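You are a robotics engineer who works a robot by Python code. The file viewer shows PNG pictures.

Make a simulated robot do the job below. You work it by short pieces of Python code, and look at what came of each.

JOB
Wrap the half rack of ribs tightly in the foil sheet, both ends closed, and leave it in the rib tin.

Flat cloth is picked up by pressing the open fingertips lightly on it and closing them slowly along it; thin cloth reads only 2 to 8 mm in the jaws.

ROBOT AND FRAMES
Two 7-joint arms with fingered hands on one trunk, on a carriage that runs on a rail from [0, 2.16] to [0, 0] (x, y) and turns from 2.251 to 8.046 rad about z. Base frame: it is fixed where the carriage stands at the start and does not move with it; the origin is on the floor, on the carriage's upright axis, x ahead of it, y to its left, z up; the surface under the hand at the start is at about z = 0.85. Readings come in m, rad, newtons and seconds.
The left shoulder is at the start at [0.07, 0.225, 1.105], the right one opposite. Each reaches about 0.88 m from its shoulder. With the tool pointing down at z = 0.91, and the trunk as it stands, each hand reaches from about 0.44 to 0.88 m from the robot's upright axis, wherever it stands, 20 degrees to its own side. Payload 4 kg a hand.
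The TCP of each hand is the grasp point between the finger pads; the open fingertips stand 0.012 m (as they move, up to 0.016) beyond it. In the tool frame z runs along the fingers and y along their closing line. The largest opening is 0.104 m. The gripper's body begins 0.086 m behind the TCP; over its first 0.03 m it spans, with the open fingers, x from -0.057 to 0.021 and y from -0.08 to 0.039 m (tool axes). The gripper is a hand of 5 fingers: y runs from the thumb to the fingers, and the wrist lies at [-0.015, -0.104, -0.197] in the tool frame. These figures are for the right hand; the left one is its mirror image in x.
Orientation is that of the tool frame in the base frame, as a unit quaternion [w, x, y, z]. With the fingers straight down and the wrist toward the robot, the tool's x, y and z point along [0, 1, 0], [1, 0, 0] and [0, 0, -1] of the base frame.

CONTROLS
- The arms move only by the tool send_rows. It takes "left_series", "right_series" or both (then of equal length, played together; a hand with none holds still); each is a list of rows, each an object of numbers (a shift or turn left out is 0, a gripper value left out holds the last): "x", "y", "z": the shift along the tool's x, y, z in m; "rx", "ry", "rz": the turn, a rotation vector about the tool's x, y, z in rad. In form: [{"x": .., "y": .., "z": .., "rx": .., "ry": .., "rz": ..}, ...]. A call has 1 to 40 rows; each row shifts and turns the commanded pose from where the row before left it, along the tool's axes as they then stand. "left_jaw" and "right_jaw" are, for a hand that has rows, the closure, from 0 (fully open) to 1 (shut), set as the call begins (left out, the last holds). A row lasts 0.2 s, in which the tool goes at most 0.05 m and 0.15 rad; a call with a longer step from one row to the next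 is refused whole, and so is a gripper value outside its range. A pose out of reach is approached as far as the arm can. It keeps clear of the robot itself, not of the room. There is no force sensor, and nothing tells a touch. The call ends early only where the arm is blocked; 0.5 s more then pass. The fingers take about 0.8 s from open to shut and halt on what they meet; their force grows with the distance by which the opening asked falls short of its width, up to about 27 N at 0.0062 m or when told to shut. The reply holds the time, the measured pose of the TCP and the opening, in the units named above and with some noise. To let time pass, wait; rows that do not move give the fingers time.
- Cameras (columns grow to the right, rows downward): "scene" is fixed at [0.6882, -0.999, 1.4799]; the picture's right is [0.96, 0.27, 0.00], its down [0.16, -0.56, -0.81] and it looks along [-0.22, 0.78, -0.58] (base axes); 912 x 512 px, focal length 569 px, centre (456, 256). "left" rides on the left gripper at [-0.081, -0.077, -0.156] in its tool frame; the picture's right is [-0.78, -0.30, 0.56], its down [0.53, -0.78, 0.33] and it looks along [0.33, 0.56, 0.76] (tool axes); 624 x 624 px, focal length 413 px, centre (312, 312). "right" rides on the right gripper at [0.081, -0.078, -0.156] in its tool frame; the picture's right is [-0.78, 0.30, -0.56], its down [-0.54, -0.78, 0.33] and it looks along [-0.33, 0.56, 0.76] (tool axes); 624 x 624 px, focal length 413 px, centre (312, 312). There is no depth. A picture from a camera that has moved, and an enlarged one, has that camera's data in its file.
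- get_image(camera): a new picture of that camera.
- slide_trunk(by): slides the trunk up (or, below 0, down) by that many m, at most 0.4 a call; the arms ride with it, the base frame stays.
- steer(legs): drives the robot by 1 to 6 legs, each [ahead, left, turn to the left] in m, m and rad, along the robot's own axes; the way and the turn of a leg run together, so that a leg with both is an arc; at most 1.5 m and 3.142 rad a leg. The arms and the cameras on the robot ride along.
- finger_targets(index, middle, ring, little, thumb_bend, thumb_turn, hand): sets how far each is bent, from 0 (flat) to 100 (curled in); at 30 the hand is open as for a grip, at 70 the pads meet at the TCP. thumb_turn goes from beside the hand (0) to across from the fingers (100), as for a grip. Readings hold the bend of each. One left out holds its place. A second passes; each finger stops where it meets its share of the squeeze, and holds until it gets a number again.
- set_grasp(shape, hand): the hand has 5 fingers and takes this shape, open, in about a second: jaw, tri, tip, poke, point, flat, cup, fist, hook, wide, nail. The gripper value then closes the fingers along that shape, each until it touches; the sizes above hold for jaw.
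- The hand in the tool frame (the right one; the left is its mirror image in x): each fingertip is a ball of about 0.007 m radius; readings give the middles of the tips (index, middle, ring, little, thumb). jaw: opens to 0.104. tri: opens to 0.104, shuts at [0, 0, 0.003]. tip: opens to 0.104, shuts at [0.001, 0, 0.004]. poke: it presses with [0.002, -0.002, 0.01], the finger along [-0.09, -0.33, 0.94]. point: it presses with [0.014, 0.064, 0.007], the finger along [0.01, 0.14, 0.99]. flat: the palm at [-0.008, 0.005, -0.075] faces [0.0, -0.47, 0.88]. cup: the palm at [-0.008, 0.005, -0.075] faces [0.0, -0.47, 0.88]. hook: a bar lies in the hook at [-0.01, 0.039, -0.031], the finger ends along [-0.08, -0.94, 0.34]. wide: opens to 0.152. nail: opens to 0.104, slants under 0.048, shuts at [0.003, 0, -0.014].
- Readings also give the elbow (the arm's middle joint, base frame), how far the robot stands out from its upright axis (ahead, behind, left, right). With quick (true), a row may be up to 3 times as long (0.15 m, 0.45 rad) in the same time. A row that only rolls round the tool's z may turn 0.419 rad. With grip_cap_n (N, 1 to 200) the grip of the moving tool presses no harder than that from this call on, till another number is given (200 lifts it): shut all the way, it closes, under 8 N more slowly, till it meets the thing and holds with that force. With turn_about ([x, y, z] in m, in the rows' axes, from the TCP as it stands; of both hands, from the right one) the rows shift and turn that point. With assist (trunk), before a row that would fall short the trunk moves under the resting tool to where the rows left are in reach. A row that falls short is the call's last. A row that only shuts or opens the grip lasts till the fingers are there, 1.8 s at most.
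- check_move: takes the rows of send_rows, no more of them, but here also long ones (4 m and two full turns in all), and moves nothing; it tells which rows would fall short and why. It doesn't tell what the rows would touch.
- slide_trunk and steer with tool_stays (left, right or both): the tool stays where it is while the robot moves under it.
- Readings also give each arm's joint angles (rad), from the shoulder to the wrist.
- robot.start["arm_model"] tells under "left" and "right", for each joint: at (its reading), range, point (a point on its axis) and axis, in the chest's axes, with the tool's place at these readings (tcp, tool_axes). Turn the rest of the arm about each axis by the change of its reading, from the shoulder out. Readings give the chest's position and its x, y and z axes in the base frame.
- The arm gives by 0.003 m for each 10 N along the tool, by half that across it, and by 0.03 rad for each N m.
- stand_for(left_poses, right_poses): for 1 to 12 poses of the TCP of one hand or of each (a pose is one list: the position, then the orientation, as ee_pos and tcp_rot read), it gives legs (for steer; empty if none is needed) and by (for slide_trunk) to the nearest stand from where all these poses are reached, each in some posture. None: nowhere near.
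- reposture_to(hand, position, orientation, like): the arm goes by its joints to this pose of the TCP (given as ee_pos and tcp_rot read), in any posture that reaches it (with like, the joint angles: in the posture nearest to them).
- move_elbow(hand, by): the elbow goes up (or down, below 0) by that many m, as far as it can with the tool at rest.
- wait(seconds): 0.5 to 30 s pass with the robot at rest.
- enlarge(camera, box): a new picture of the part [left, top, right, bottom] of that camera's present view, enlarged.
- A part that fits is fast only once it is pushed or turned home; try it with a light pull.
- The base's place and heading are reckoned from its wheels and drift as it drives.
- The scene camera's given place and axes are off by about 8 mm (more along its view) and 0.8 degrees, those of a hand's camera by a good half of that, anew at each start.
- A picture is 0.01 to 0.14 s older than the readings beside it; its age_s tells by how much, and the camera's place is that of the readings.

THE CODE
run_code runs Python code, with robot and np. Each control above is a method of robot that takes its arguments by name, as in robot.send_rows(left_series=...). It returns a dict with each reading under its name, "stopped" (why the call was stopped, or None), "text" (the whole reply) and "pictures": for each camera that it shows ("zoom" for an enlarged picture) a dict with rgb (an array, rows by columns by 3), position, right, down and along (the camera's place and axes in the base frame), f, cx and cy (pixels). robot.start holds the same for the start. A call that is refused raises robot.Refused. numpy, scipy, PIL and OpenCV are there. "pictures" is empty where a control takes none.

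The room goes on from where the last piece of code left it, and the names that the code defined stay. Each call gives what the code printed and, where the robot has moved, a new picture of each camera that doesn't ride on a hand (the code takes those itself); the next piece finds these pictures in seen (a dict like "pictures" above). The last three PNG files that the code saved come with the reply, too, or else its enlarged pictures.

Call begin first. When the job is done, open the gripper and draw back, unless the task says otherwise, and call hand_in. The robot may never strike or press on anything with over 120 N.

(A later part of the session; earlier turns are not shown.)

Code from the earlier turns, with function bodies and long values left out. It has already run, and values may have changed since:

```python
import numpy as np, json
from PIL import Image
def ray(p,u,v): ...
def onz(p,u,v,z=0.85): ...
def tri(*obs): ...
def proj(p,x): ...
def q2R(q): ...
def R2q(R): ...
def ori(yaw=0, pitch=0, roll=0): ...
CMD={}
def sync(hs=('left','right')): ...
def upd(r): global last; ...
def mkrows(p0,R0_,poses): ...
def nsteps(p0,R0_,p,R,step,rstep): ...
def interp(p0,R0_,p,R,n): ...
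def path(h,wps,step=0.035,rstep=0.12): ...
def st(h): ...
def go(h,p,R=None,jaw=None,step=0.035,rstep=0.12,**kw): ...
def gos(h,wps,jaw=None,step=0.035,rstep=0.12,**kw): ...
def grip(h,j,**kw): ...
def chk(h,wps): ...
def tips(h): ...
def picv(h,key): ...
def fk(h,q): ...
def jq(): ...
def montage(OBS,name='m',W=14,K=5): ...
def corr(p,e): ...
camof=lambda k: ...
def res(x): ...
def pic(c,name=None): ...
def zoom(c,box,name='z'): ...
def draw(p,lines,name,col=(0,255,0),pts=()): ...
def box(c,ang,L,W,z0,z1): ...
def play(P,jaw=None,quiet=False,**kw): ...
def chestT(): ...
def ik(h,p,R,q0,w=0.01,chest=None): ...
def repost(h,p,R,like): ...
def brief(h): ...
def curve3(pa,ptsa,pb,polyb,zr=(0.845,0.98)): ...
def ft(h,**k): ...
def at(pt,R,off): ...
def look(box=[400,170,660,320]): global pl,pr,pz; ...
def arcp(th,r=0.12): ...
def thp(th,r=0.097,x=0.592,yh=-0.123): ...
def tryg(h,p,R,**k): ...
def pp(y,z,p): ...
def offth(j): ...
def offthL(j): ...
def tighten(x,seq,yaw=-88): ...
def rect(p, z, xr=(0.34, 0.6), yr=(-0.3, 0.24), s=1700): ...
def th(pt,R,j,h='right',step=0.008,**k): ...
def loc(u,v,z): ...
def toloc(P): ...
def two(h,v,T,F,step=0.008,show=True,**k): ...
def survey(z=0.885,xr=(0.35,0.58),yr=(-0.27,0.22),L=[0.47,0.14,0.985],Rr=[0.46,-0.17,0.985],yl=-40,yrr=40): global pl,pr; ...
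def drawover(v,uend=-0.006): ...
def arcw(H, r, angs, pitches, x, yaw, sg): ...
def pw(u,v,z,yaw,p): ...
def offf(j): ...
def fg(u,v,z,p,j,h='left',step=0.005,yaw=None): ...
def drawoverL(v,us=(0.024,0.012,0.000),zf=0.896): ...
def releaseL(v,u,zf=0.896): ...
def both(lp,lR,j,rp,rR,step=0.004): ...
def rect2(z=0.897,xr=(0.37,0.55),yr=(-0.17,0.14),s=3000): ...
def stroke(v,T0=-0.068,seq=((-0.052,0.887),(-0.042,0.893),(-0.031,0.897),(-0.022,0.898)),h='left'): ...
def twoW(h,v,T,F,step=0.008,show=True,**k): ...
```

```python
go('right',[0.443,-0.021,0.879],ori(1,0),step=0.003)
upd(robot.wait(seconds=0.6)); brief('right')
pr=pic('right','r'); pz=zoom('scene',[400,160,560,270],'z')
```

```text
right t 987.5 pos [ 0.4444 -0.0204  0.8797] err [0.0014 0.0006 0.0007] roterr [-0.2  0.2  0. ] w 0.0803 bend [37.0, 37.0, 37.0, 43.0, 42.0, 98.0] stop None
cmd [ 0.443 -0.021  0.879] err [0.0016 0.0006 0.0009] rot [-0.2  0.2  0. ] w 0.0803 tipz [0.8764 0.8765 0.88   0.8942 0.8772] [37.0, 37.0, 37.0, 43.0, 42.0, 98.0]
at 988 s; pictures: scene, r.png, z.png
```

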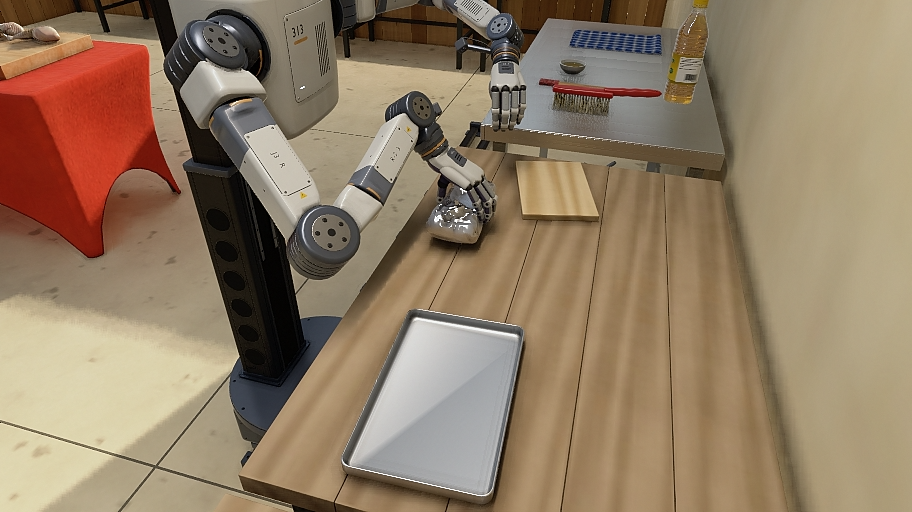

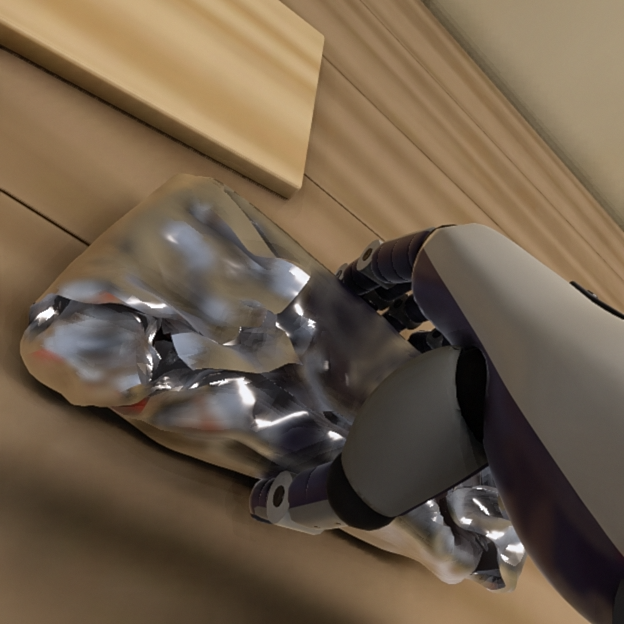

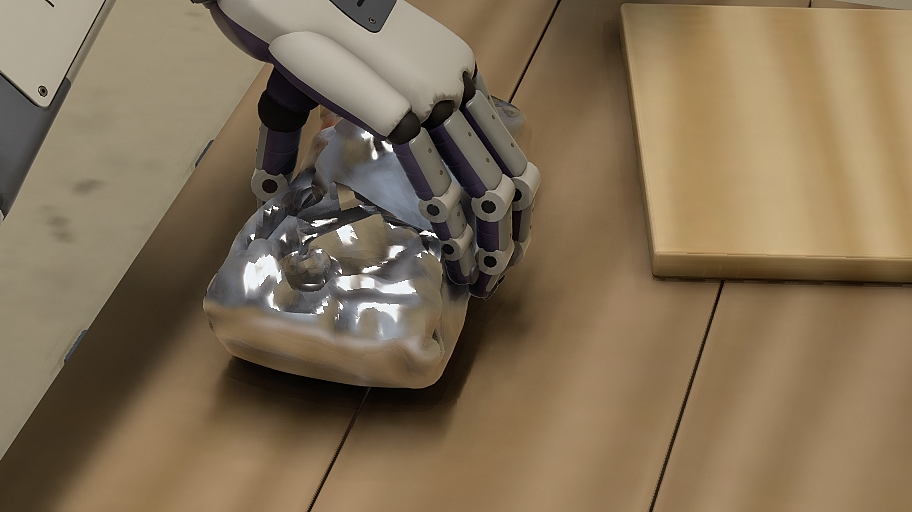

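```python
go('right',[0.443,-0.021,0.922],ori(1,0),step=0.006)
upd(robot.wait(seconds=0.5)); brief('right')
pr=pic('right','r'); pz=zoom('scene',[380,140,560,270],'z')
r=chk('right',[([0.537,-0.25,0.922],ori(2,0)),([0.537,-0.474,0.922],ori(2,0)),([0.537,-0.474,0.87],ori(2,0))])
```

```text
right t 990.1 pos [ 0.4455 -0.02    0.923 ] err [0.0025 0.001  0.001 ] roterr [-0.2  0.2  0. ] w 0.0803 bend [37.0, 37.0, 37.0, 43.0, 42.0, 98.0] stop None
cmd [ 0.443 -0.021  0.922] err [0.0026 0.001  0.0009] rot [-0.2  0.2  0. ] w 0.0803 tipz [0.9194 0.9195 0.923  0.9372 0.9202] [37.0, 37.0, 37.0, 43.0, 42.0, 98.0]
every row is in reach
right fingertips at the last pose, as now bent (base frame): [[0.59, -0.465, 0.867], [0.59, -0.481, 0.866], [0.591, -0.498, 0.87], [0.586, -0.512, 0.884], [0.491, -0.472, 0.867]]
at 991 s; pictures: scene, r.png, z.png
```

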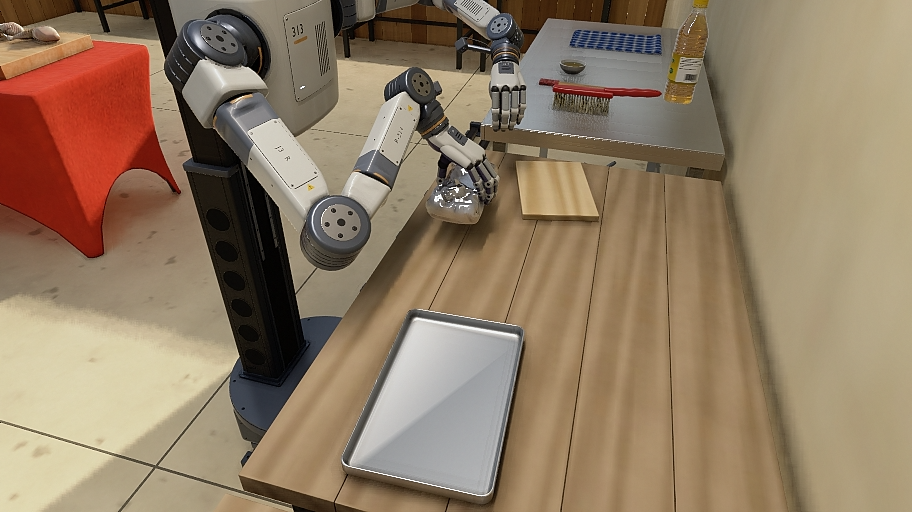

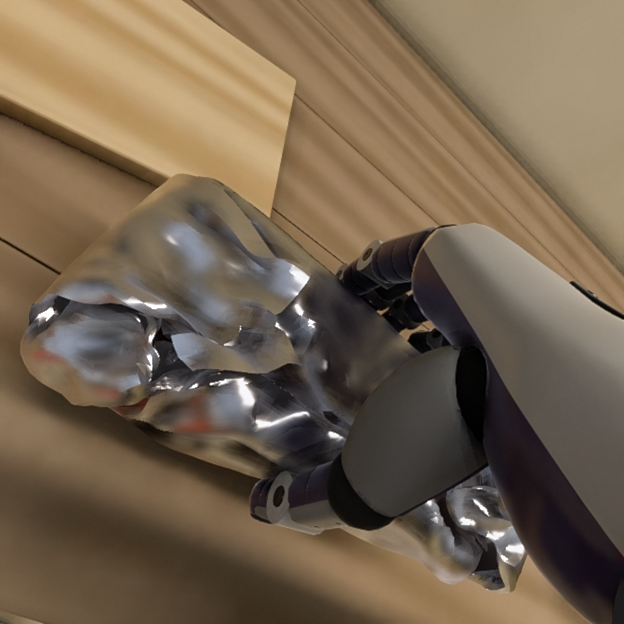

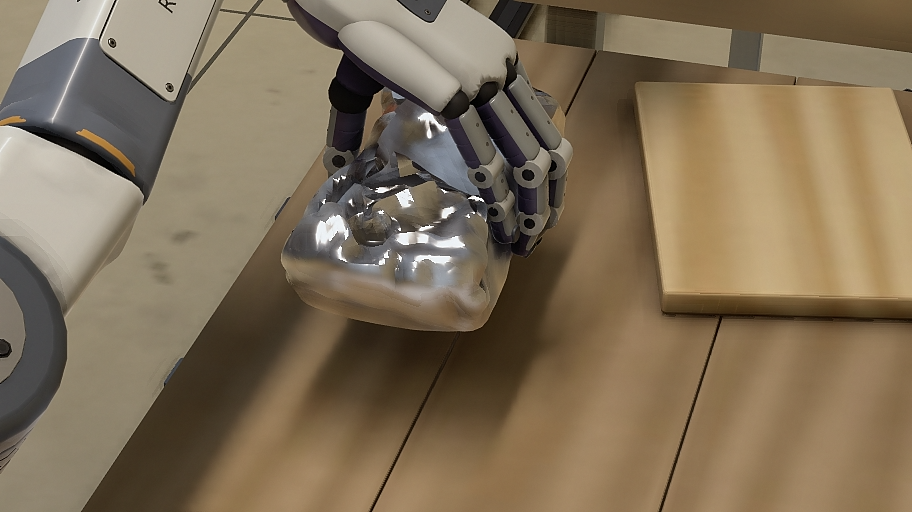

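```python
from scipy.spatial.transform import Slerp, Rotation as Rot
p0,R0=CMD['right']; p1=np.array([0.535,-0.474,0.924]); R1=ori(2,0)
N=30
sl=Slerp([0,1],Rot.concatenate([R0,R1]))
P=[]
for i in range(1,N+1):
    s=i/N; s=s*s*(3-2*s)
    P.append((p0+(p1-p0)*s, sl(s)))
play({'right':P})
upd(robot.wait(seconds=0.5)); brief('right')
pr=pic('right','r'); pz=zoom('scene',[300,260,600,512],'z')
```

```text
right t 997.5 pos [ 0.5373 -0.4726  0.9251] err [0.0023 0.0014 0.0011] roterr [-0.   0.3 -0.1] w 0.0803 bend [37.0, 37.0, 37.0, 43.0, 42.0, 98.0] stop None
cmd [ 0.535 -0.474  0.924] err [0.0031 0.0003 0.0006] rot [-0.   0.3 -0.3] w 0.0803 tipz [0.9209 0.921  0.9244 0.9387 0.9212] [37.0, 37.0, 37.0, 43.0, 42.0, 98.0]
at 998 s; pictures: scene, r.png, z.png
```

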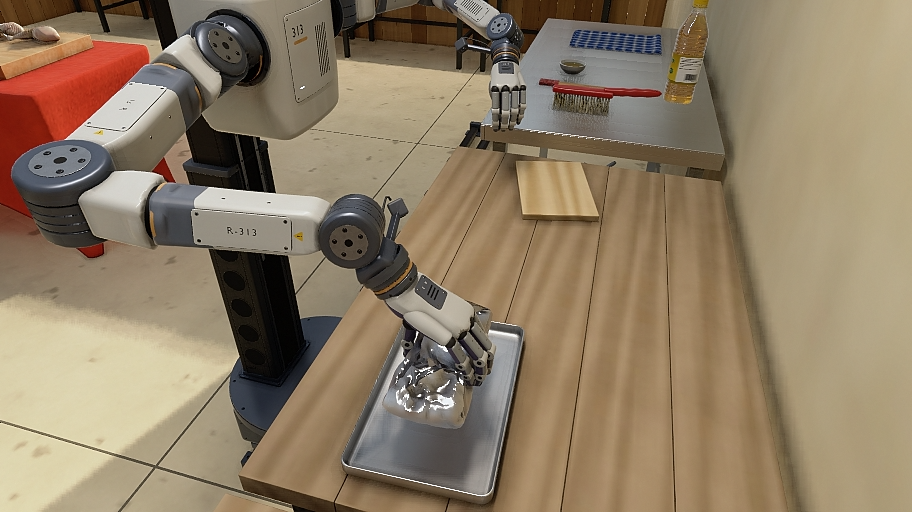

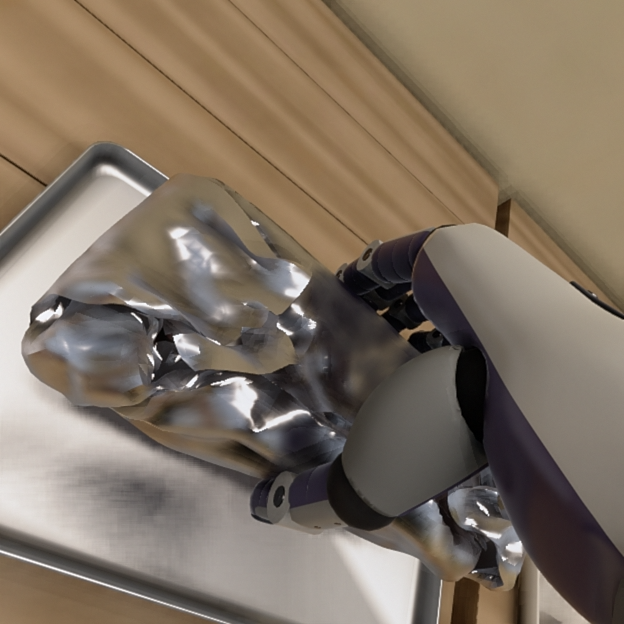

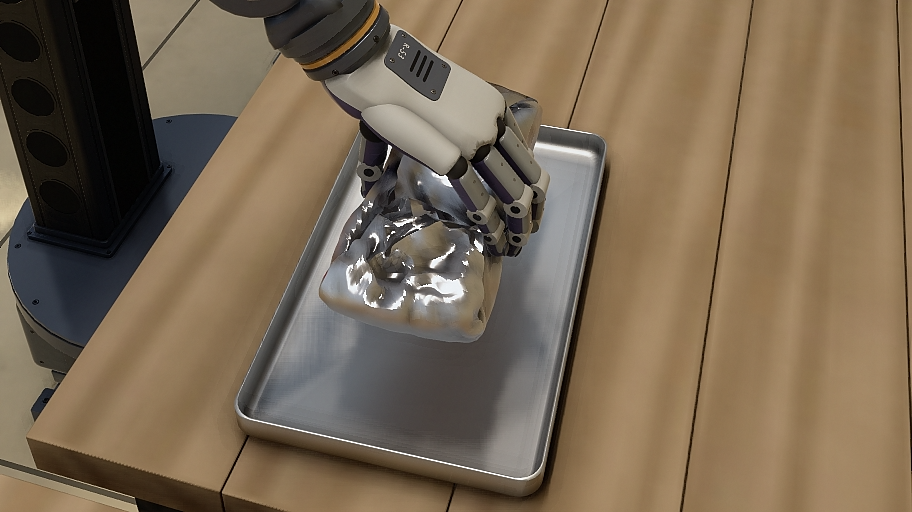

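```python
go('right',[0.535,-0.474,0.886],ori(2,0),step=0.008)
upd(robot.wait(seconds=0.5)); brief('right')
pr=pic('right','r'); pz=zoom('scene',[300,260,600,512],'z')
```

```text
right t 999.5 pos [ 0.5378 -0.4721  0.8854] err [ 0.0028  0.0019 -0.0006] roterr [-0.   0.3 -0.3] w 0.0808 bend [37.0, 37.0, 37.0, 43.0, 42.0, 98.0] stop None
cmd [ 0.535 -0.474  0.886] err [ 0.0028  0.0021 -0.0001] rot [-0.1  0.2 -0.3] w 0.0808 tipz [0.8823 0.8824 0.8859 0.9001 0.8824] [37.0, 37.0, 37.0, 43.0, 42.0, 98.0]
at 1001 s; pictures: scene, r.png, z.png
```

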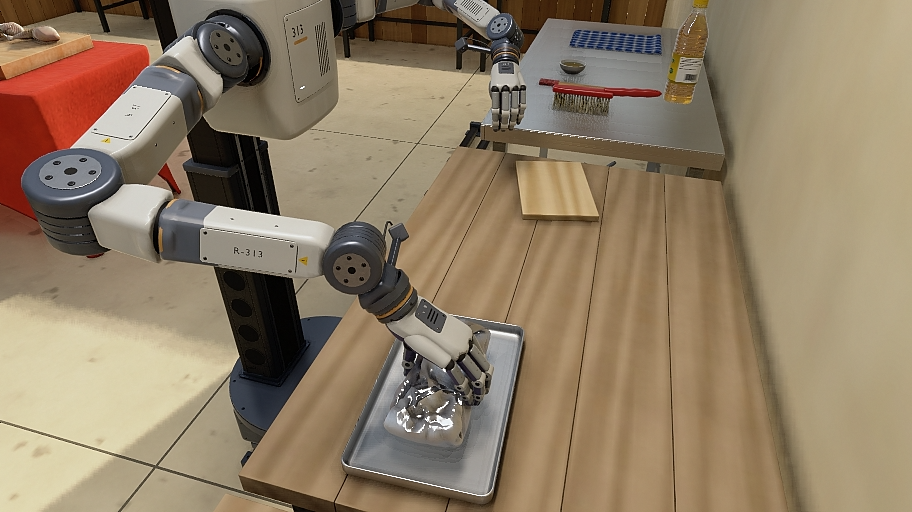

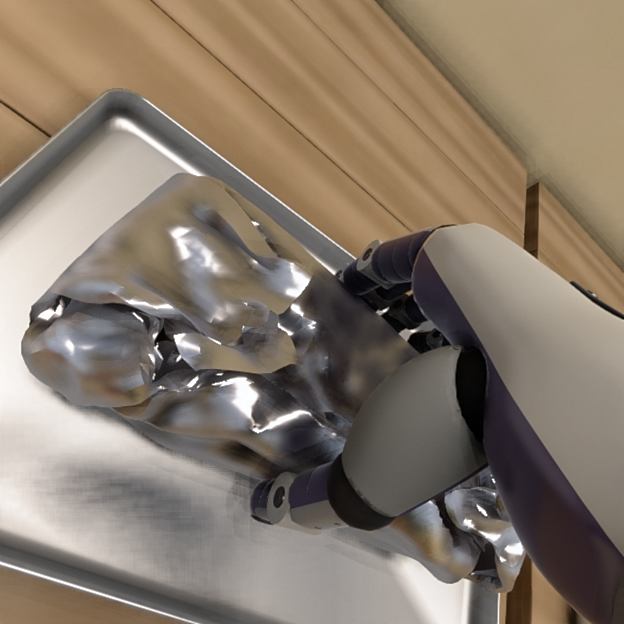

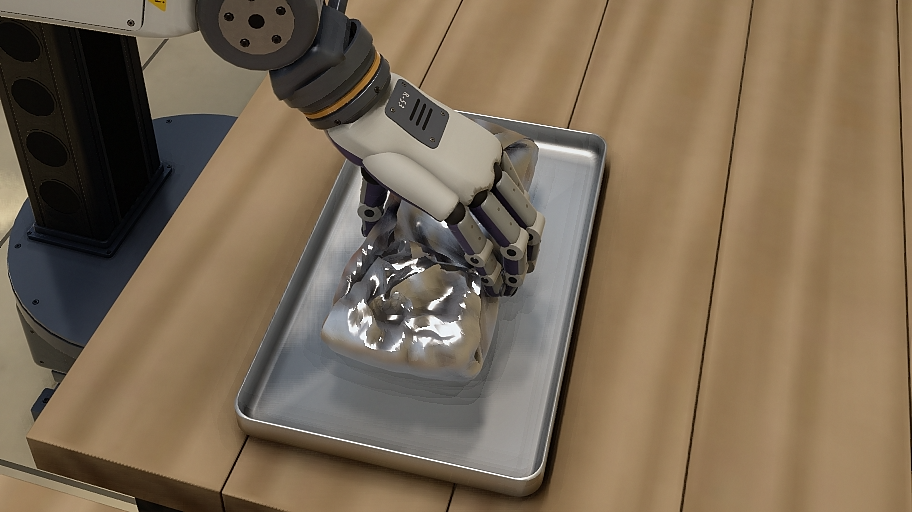

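```python
go('right',[0.535,-0.475,0.874],ori(2,0),step=0.004); brief('right')
pa=pic('right','')
go('right',[0.535,-0.475,0.8695],ori(2,0),step=0.002)
upd(robot.wait(seconds=0.5)); brief('right')
pr=pic('right','r'); pz=zoom('scene',[340,300,540,480],'z')
```

```text
right t 1005.8 pos [ 0.5382 -0.4727  0.875 ] err [0.0032 0.0023 0.001 ] roterr [-0.1  0.2 -0.3] w 0.0808 bend [37.0, 37.0, 37.0, 43.0, 42.0, 98.0] stop None
cmd [ 0.535 -0.475  0.874] err [0.0032 0.0023 0.001 ] rot [-0.1  0.2 -0.3] w 0.0808 tipz [0.8714 0.8715 0.875  0.8892 0.8715] [37.0, 37.0, 37.0, 43.0, 42.0, 98.0]
right t 1007.0 pos [ 0.5368 -0.4726  0.872 ] err [0.0018 0.0024 0.0025] roterr [-0.2  0.2 -0.1] w 0.0808 bend [37.0, 37.0, 37.0, 43.0, 42.0, 98.0] stop None
cmd [ 0.535  -0.475   0.8695] err [0.0017 0.0025 0.0022] rot [-0.1  0.2 -0.1] w 0.0805 tipz [0.8681 0.8682 0.8717 0.8859 0.8682] [37.0, 37.0, 38.0, 43.0, 42.0, 98.0]
at 1008 s; pictures: scene, r.png, z.png
```

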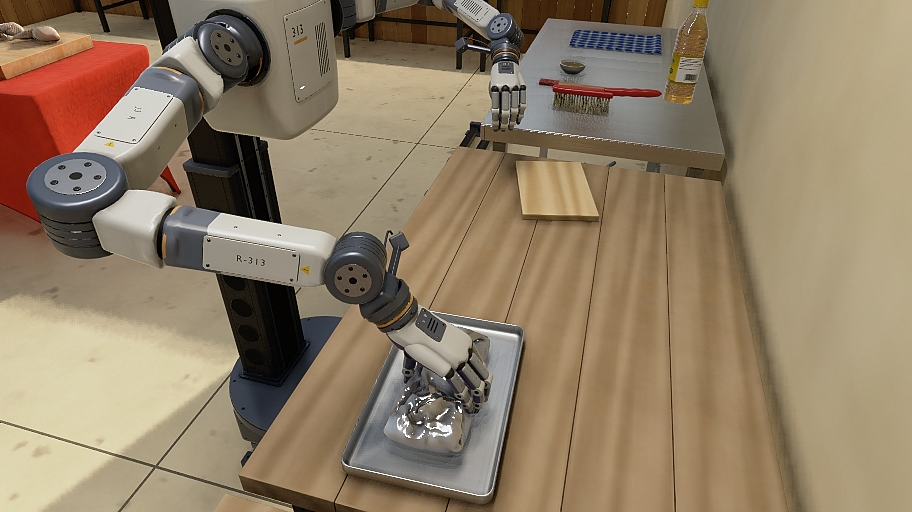

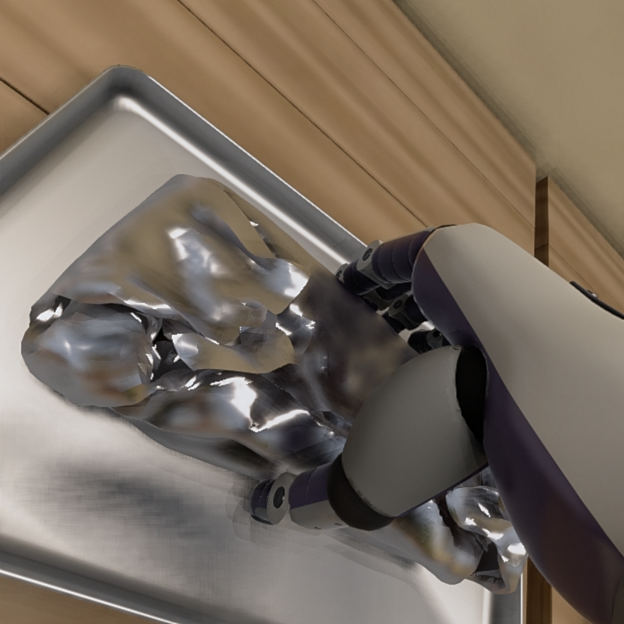

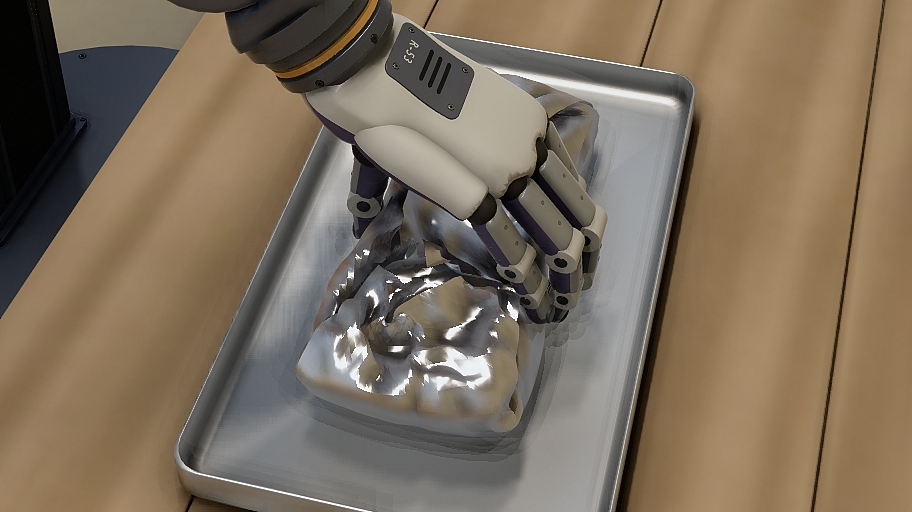

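```python
grip('right',0.30)
upd(robot.wait(seconds=0.5)); brief('right'); print(tips('right'))
grip('right',0.2)
upd(robot.wait(seconds=0.5)); brief('right'); print(tips('right'))
pr=pic('right','r'); pz=zoom('scene',[340,300,540,480],'z')
```

```text
right t 1011.7 pos [ 0.5365 -0.4729  0.8714] err [0.0015 0.0021 0.0019] roterr [-0.   0.3  0.2] w 0.0975 bend [29.0, 29.0, 30.0, 30.0, 35.0, 97.0] stop None
cmd [ 0.535  -0.475   0.8695] err [0.0016 0.0022 0.0021] rot [-0.   0.3 -0.1] w 0.0975 tipz [0.8698 0.8679 0.8729 0.8905 0.8708] [29.0, 29.0, 30.0, 30.0, 35.0, 97.0]
[[ 0.596  -0.4647  0.8698]
 [ 0.5961 -0.4812  0.8679]
 [ 0.5978 -0.4989  0.8729]
 [ 0.5949 -0.514   0.8905]
 [ 0.4774 -0.4744  0.8708]]
right t 1013.2 pos [ 0.5366 -0.4728  0.8716] err [0.0016 0.0022 0.0021] roterr [-0.   0.3 -0.1] w 0.1174 bend [24.0, 26.0, 24.0, 19.0, 0.0, 98.0] stop None
cmd [ 0.535  -0.475   0.8695] err [0.0016 0.0022 0.0021] rot [-0.   0.3 -0.1] w 0.1174 tipz [0.8722 0.8723 0.8759 0.8966 0.8748] [24.0, 26.0, 24.0, 19.0, 0.0, 98.0]
[[ 0.6039 -0.4641  0.8722]
 [ 0.6041 -0.4819  0.8723]
 [ 0.606  -0.4983  0.8759]
 [ 0.604  -0.5138  0.8966]
 [ 0.4676 -0.4744  0.8748]]
at 1014 s; pictures: scene, r.png, z.png
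```

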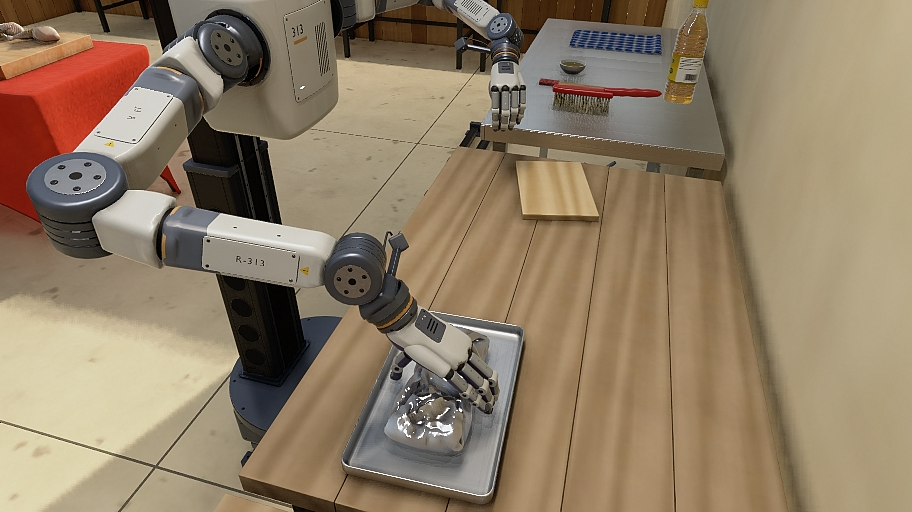

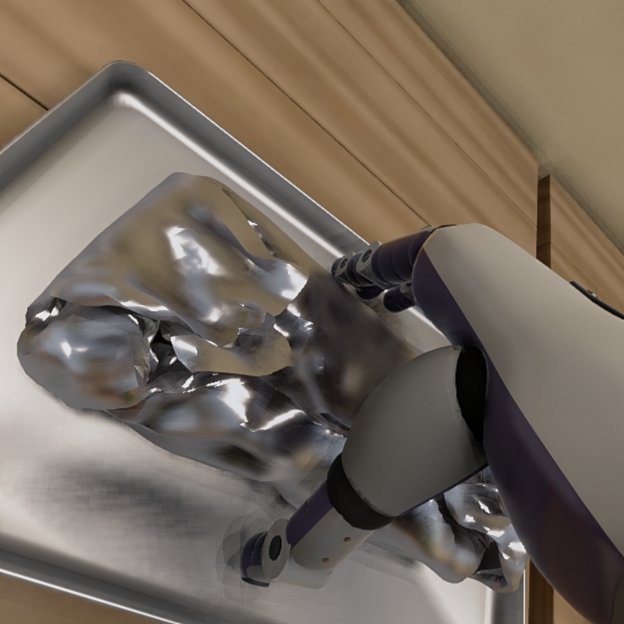

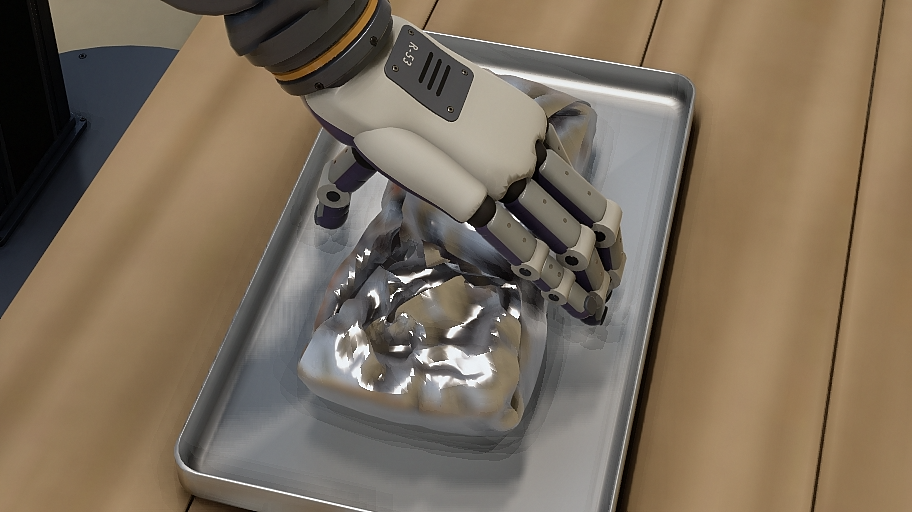

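```python
go('right',[0.535,-0.475,0.93],ori(2,0),step=0.012)
go('right',[0.535,-0.475,1.0],ori(2,0),step=0.03)
pr=pic('right','r')
go('right',[0.50,-0.38,1.06],ori(2,0),step=0.03)
pz=zoom('scene',[350,310,530,470],'z')
```

```text
right t 1015.4 pos [ 0.5365 -0.4745  0.9299] err [ 0.0015  0.0005 -0.0001] roterr [-0.   0.2 -0.1] w 0.1174 bend [24.0, 26.0, 24.0, 19.0, 0.0, 98.0] stop None
right t 1016.6 pos [ 0.5391 -0.4738  1.0014] err [0.0041 0.0012 0.0014] roterr [-0.   0.2 -0.1] w 0.1174 bend [24.0, 26.0, 24.0, 19.0, 0.0, 98.0] stop None
right t 1017.9 pos [ 0.5014 -0.379   1.0607] err [0.0014 0.001  0.0007] roterr [-0.1  0.2 -0.1] w 0.1174 bend [24.0, 26.0, 24.0, 19.0, 0.0, 98.0] stop None
at 1018 s; pictures: scene, r.png, z.png
```

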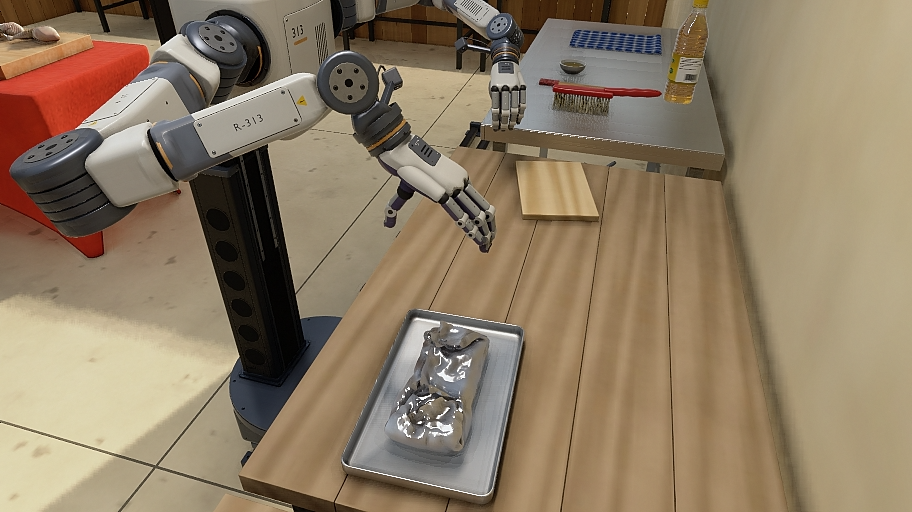

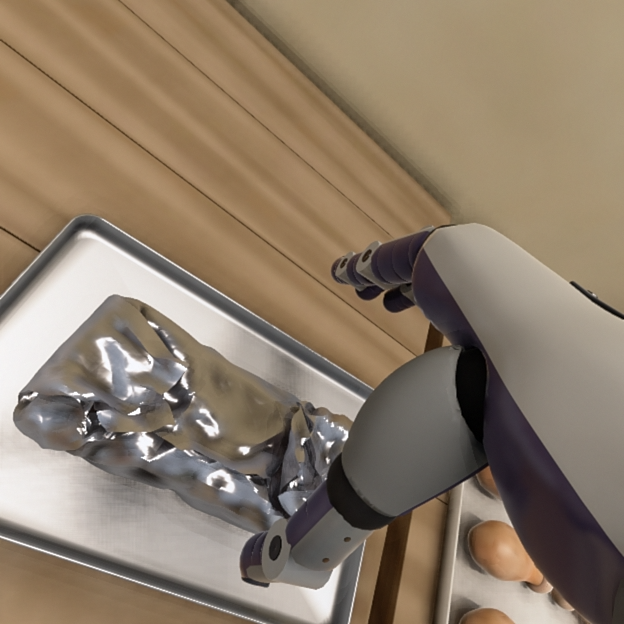

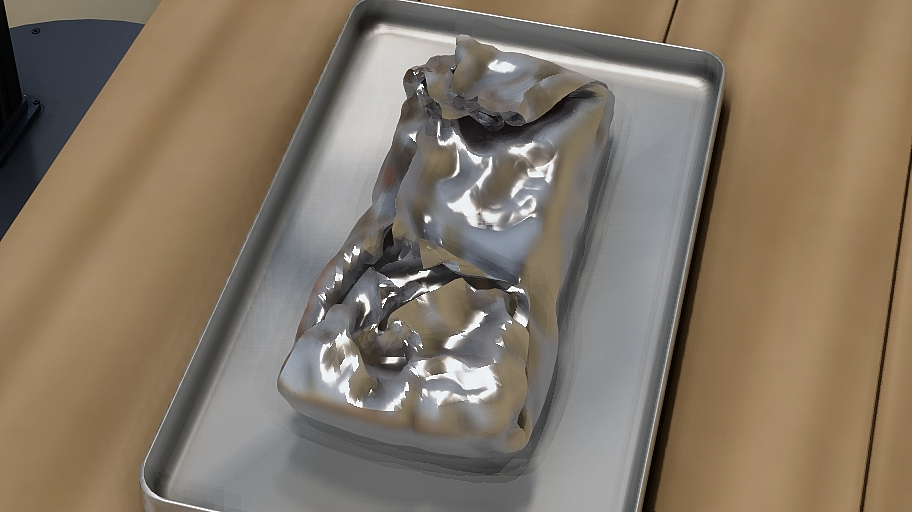

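```python
def proj(p,X):
    d=np.array(X)-np.array(p['position']); z=d@np.array(p['along'])
    return np.array([p['cx']+p['f']*(d@np.array(p['right']))/z, p['cy']+p['f']*(d@np.array(p['down']))/z])
go('right',[0.56,-0.56,1.0],ori(2,0),step=0.03)
p1=pic('right','r')
a=proj(p1,[0.535,-0.478,0.89]); print(a, p1['position'])
z1=zoom('right',[max(0,a[0]-190),max(0,a[1]-190),min(624,a[0]+190),min(624,a[1]+190)],'z')
```

```text
right t 1019.7 pos [ 0.5646 -0.5593  0.9986] err [ 0.0046  0.0007 -0.0014] roterr [-0.1  0.4 -0.1] w 0.1174 bend [24.0, 26.0, 24.0, 19.0, 0.0, 98.0] stop None
[ 72.9261 398.8977] [ 0.4844 -0.4818  1.1537]
at 1020 s; pictures: scene, r.png, z.png
```

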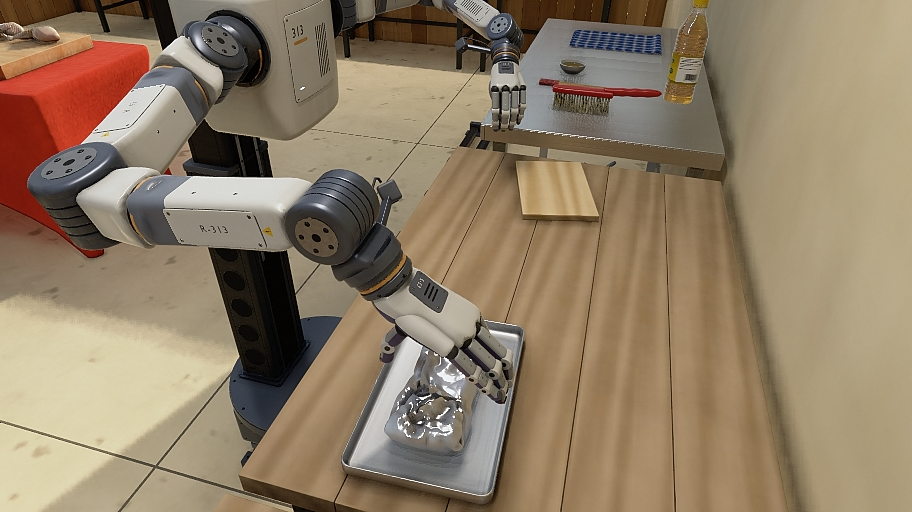

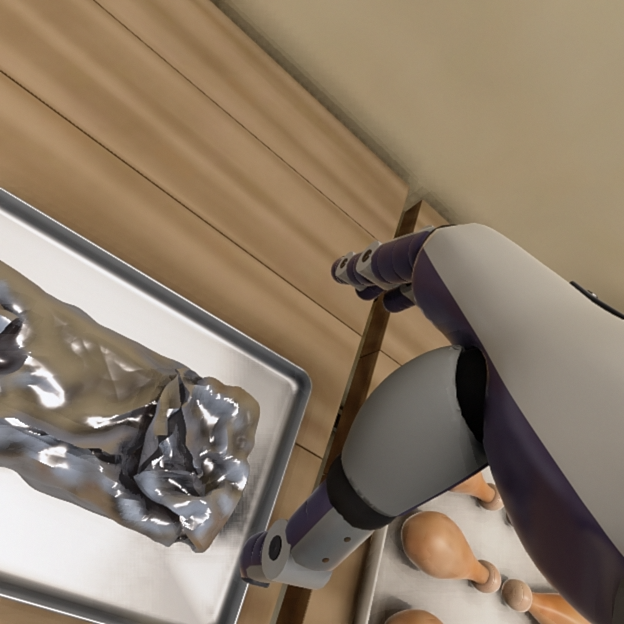

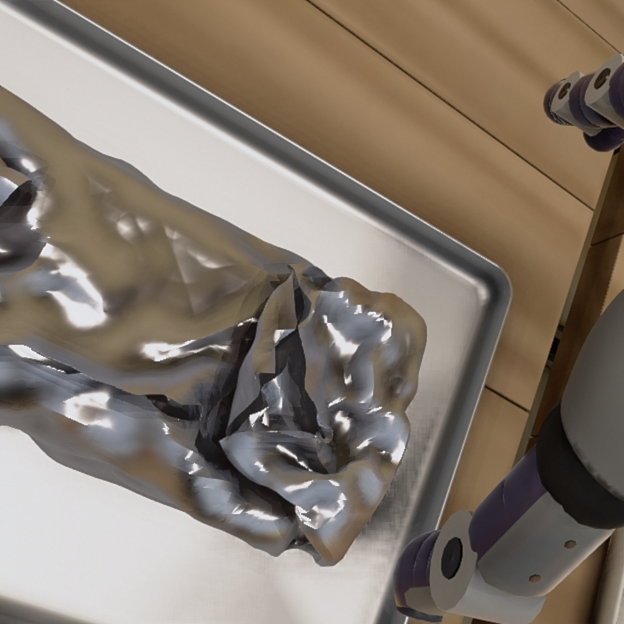

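```python
def zc(c,X,half,name):
    p=pic(c,''); a=proj(p,X)
    l=int(np.clip(a[0]-half,0,624-2*half)); t=int(np.clip(a[1]-half,0,624-2*half))
    return p,zoom(c,[l,t,l+2*half,t+2*half],name)
go('right',[0.54,-0.46,0.99],ori(2,0),step=0.03)
pA,zA=zc('right',[0.53,-0.42,0.9],130,'a')
r=chk('right',[([0.45,-0.50,0.96],ori(2,0))])
go('right',[0.45,-0.50,0.96],ori(2,0),step=0.03)
pB,zB=zc('right',[0.53,-0.46,0.89],190,'b')
Image.fromarray(pB['rgb']).save('r.png')
```

```text
right t 1021.0 pos [ 0.5426 -0.458   0.9893] err [ 0.0026  0.002  -0.0007] roterr [-0.1  0.2  0.1] w 0.1174 bend [24.0, 26.0, 24.0, 19.0, 0.0, 98.0] stop None
every row is in reach
right fingertips at the last pose, as now bent (base frame): [[0.52, -0.49, 0.961], [0.521, -0.507, 0.961], [0.522, -0.524, 0.965], [0.52, -0.539, 0.985], [0.384, -0.501, 0.962]]
right t 1022.3 pos [ 0.4524 -0.5007  0.9582] err [ 0.0024 -0.0007 -0.0018] roterr [-0.2  0.3 -0.1] w 0.1174 bend [24.0, 26.0, 24.0, 19.0, 0.0, 98.0] stop None
at 1022 s; pictures: scene, a.png, b.png, r.png
```

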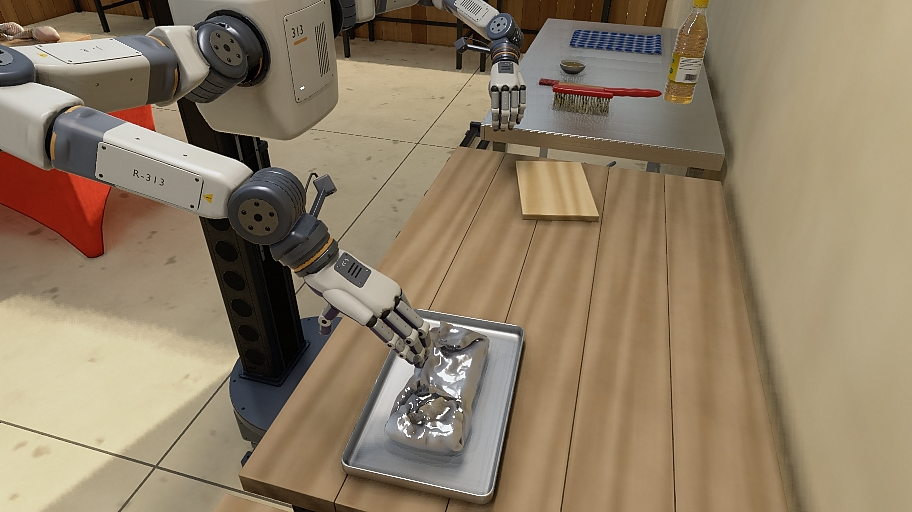

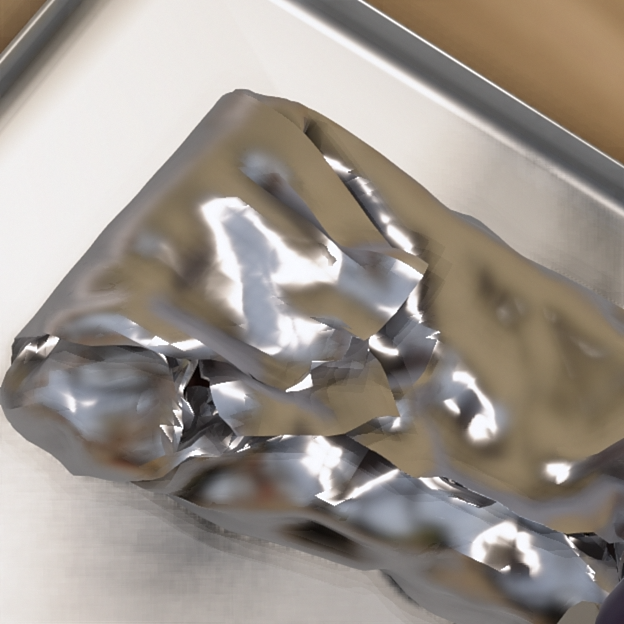

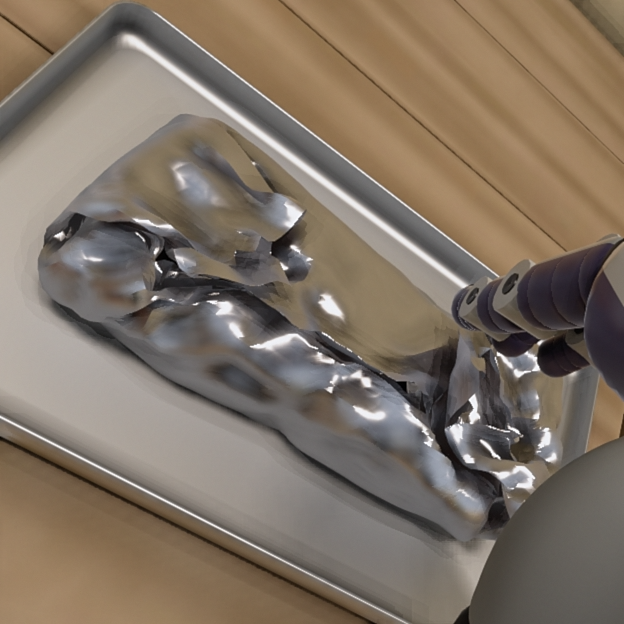

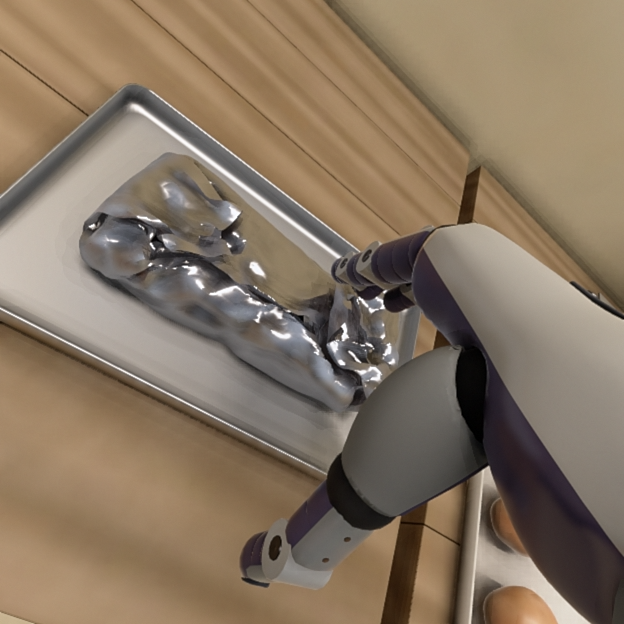

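```python
go('right',[0.50,-0.46,1.0],ori(2,0),step=0.03,quiet=True)
go('right',[0.54,-0.44,0.97],ori(2,0),step=0.03)
pC=pic('right','r')
Xc=onz(zA,198,380,0.895); print(Xc)
pC,zC=zc('right',Xc,60,'a')
zS=zoom('scene',[410,312,500,372],'z')
```

```text
right t 1024.2 pos [ 0.5423 -0.4377  0.9699] err [ 0.0023  0.0023 -0.0001] roterr [-0.1  0.2  0.1] w 0.1174 bend [24.0, 26.0, 24.0, 19.0, 0.0, 98.0] stop None
[ 0.5064 -0.4061  0.895 ]
at 1024 s; pictures: scene, r.png, a.png, z.png
```

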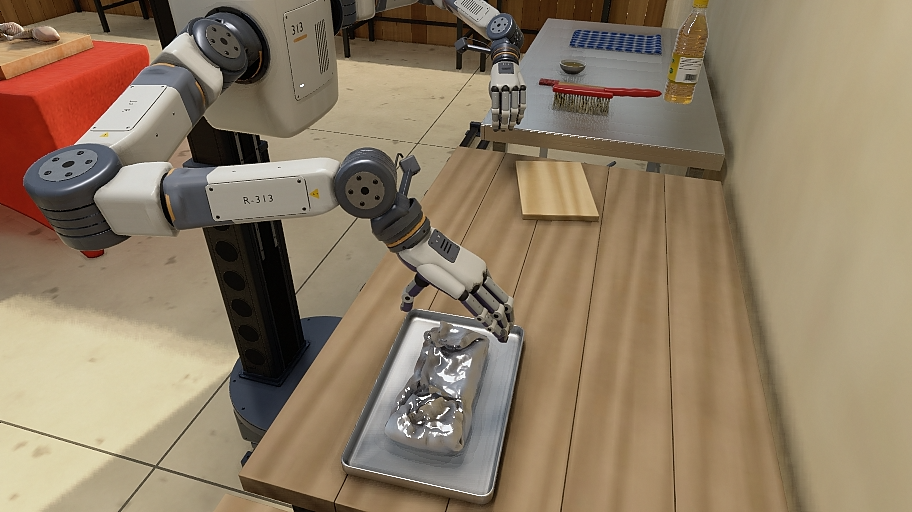

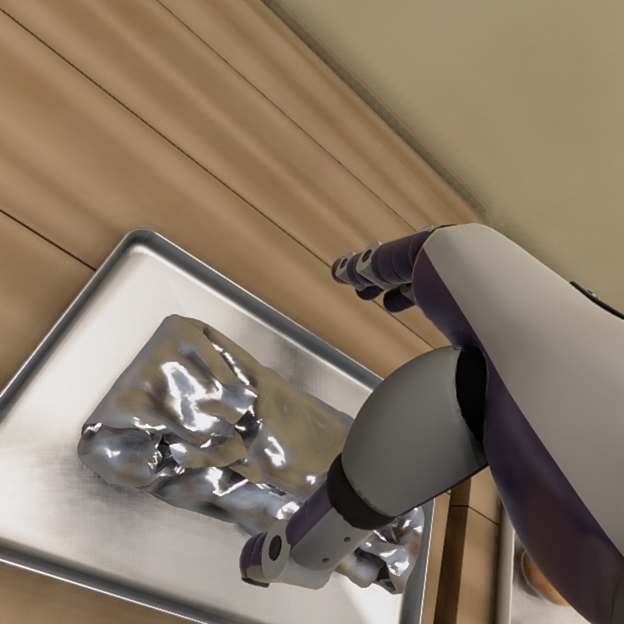

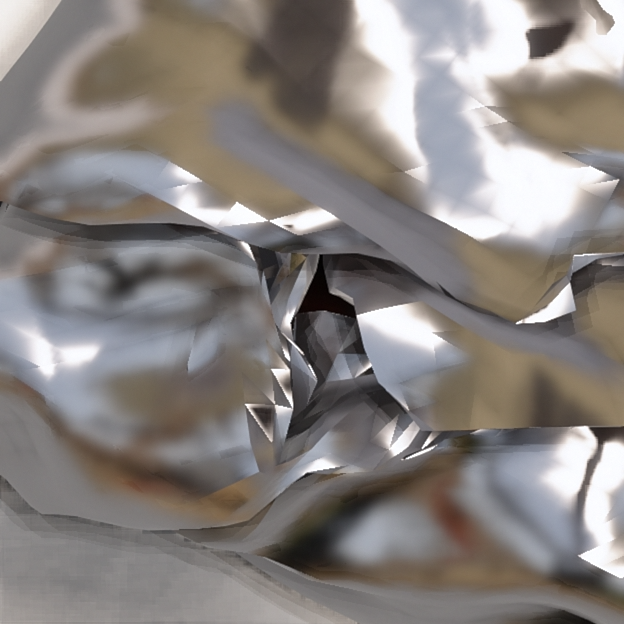

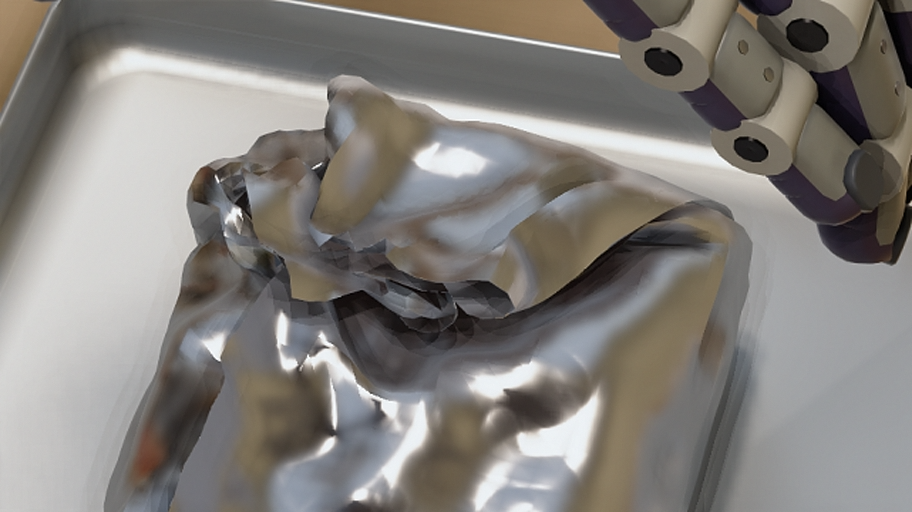

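```python
print('tab tip',tri((zA,426,265),(zB,304,210)))
print('tab tip2',tri((zA,398,415),(zB,284,281)))
print('corner at chink',tri((zA,211,381),(zB,175,252),(zC,358,313)))
print('chink',tri((zA,198,380),(zC,320,298)))
print('ridge end',tri((zA,47,334),(zB,72,213),(zC,0,200)))
for z in (0.90,0.91,0.92,0.93): print(z,'peak',onz(zS,345,78,z),'edge',onz(zS,505,315,z), 'ridge in A',onz(zA,120,315,z))
print('right tab tips', onz(z1,220,442,0.9),onz(z1,292,268,0.9))
print('rtab',tri((z1,220,442),(zB,447,428)))
a=rect(pA,0.9,xr=(0.46,0.61),yr=(-0.62,-0.34),s=3000); b=rect(pB,0.9,xr=(0.46,0.61),yr=(-0.62,-0.34),s=3000)
Image.fromarray(np.vstack([a,b])).save('rect.png')
```

```text
tab tip (array([ 0.5491, -0.4347,  0.9143]), [0.0005, 0.0005])
tab tip2 (array([ 0.5137, -0.4429,  0.9194]), [0.0015, 0.0015])
corner at chink (array([ 0.506 , -0.4075,  0.9058]), [0.0005, 0.0002, 0.0005])
chink (array([ 0.5079, -0.4063,  0.8918]), [0.0009, 0.0009])
ridge end (array([ 0.5018, -0.3748,  0.8962]), [0.001, 0.0002, 0.0009])
0.9 peak [ 0.5049 -0.3775  0.9   ] edge [ 0.5477 -0.4264  0.9   ] ridge in A [ 0.5099 -0.3844  0.9   ]
0.91 peak [ 0.5082 -0.3881  0.91  ] edge [ 0.5502 -0.4362  0.91  ] ridge in A [ 0.5079 -0.3843  0.91  ]
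0.92 peak [ 0.5114 -0.3987  0.92  ] edge [ 0.5527 -0.4459  0.92  ] ridge in A [ 0.5059 -0.3841  0.92  ]
0.93 peak [ 0.5146 -0.4093  0.93  ] edge [ 0.5552 -0.4557  0.93  ] ridge in A [ 0.5039 -0.384   0.93  ]
right tab tips [ 0.5122 -0.5271  0.9   ] [ 0.5749 -0.5181  0.9   ]
rtab (array([ 0.5116, -0.5262,  0.9051]), [0.0, 0.0])
at 1024 s; pictures: rect.png
```

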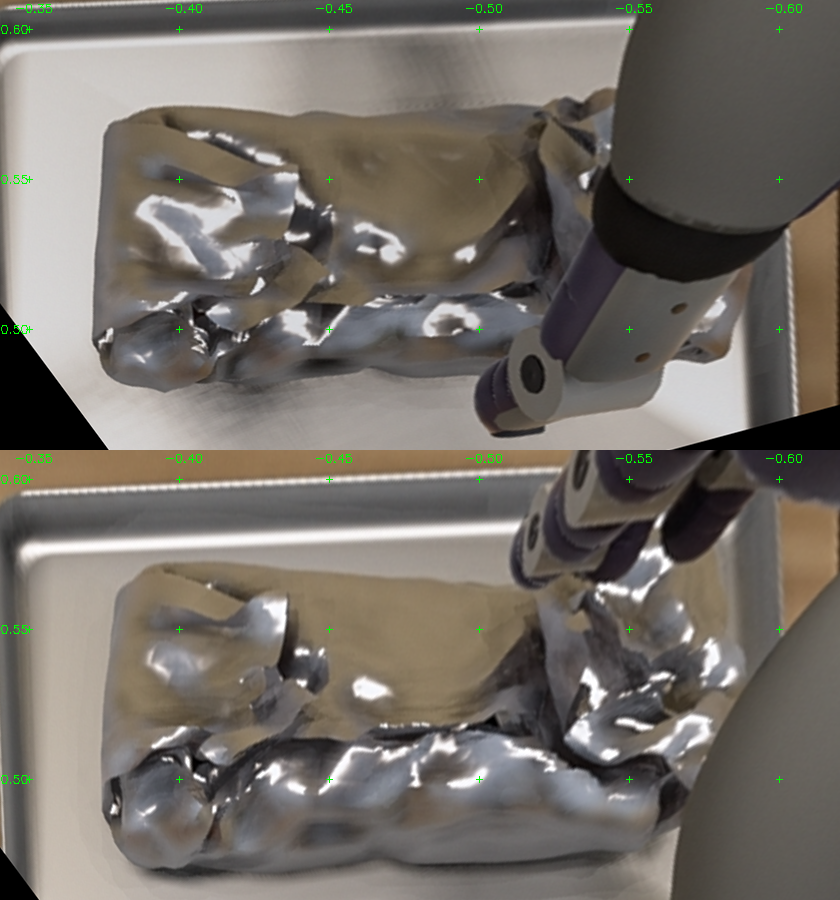

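```python
go('right',[0.531,-0.428,1.0],ori(2,0),step=0.03,quiet=True)
upd(robot.set_grasp(shape='jaw',hand='right'))
grip('right',0.78,grip_cap_n=10)
upd(robot.wait(seconds=0.5))
go('right',[0.529,-0.426,0.94],ori(2,0),step=0.015)
brief('right'); print(tips('right'))
pr=pic('right','r'); pz=zoom('scene',[390,290,520,400],'z')
```

```text
right t 1028.1 pos [ 0.534  -0.4264  0.9998] err [ 0.003   0.0016 -0.0002] roterr [-0.2  0.3 -0.1] w 0.0243 bend [61.0, 61.0, 61.0, 61.0, 60.0, 100.0] stop None
right t 1029.9 pos [ 0.5319 -0.4245  0.9398] err [ 0.0029  0.0015 -0.0002] roterr [-0.1  0.4  0.1] w 0.0245 bend [61.0, 61.0, 61.0, 61.0, 60.0, 100.0] stop None
cmd [ 0.529 -0.426  0.94 ] err [ 0.0029  0.0015 -0.0002] rot [-0.1  0.4  0.1] w 0.0245 tipz [0.9366 0.9358 0.9396 0.9514 0.9367] [61.0, 61.0, 61.0, 61.0, 60.0, 100.0]
[[ 0.5506 -0.4176  0.9366]
 [ 0.5499 -0.4353  0.9358]
 [ 0.5518 -0.4514  0.9396]
 [ 0.5531 -0.4663  0.9514]
 [ 0.5132 -0.4256  0.9367]]
at 1030 s; pictures: scene, r.png, z.png
```

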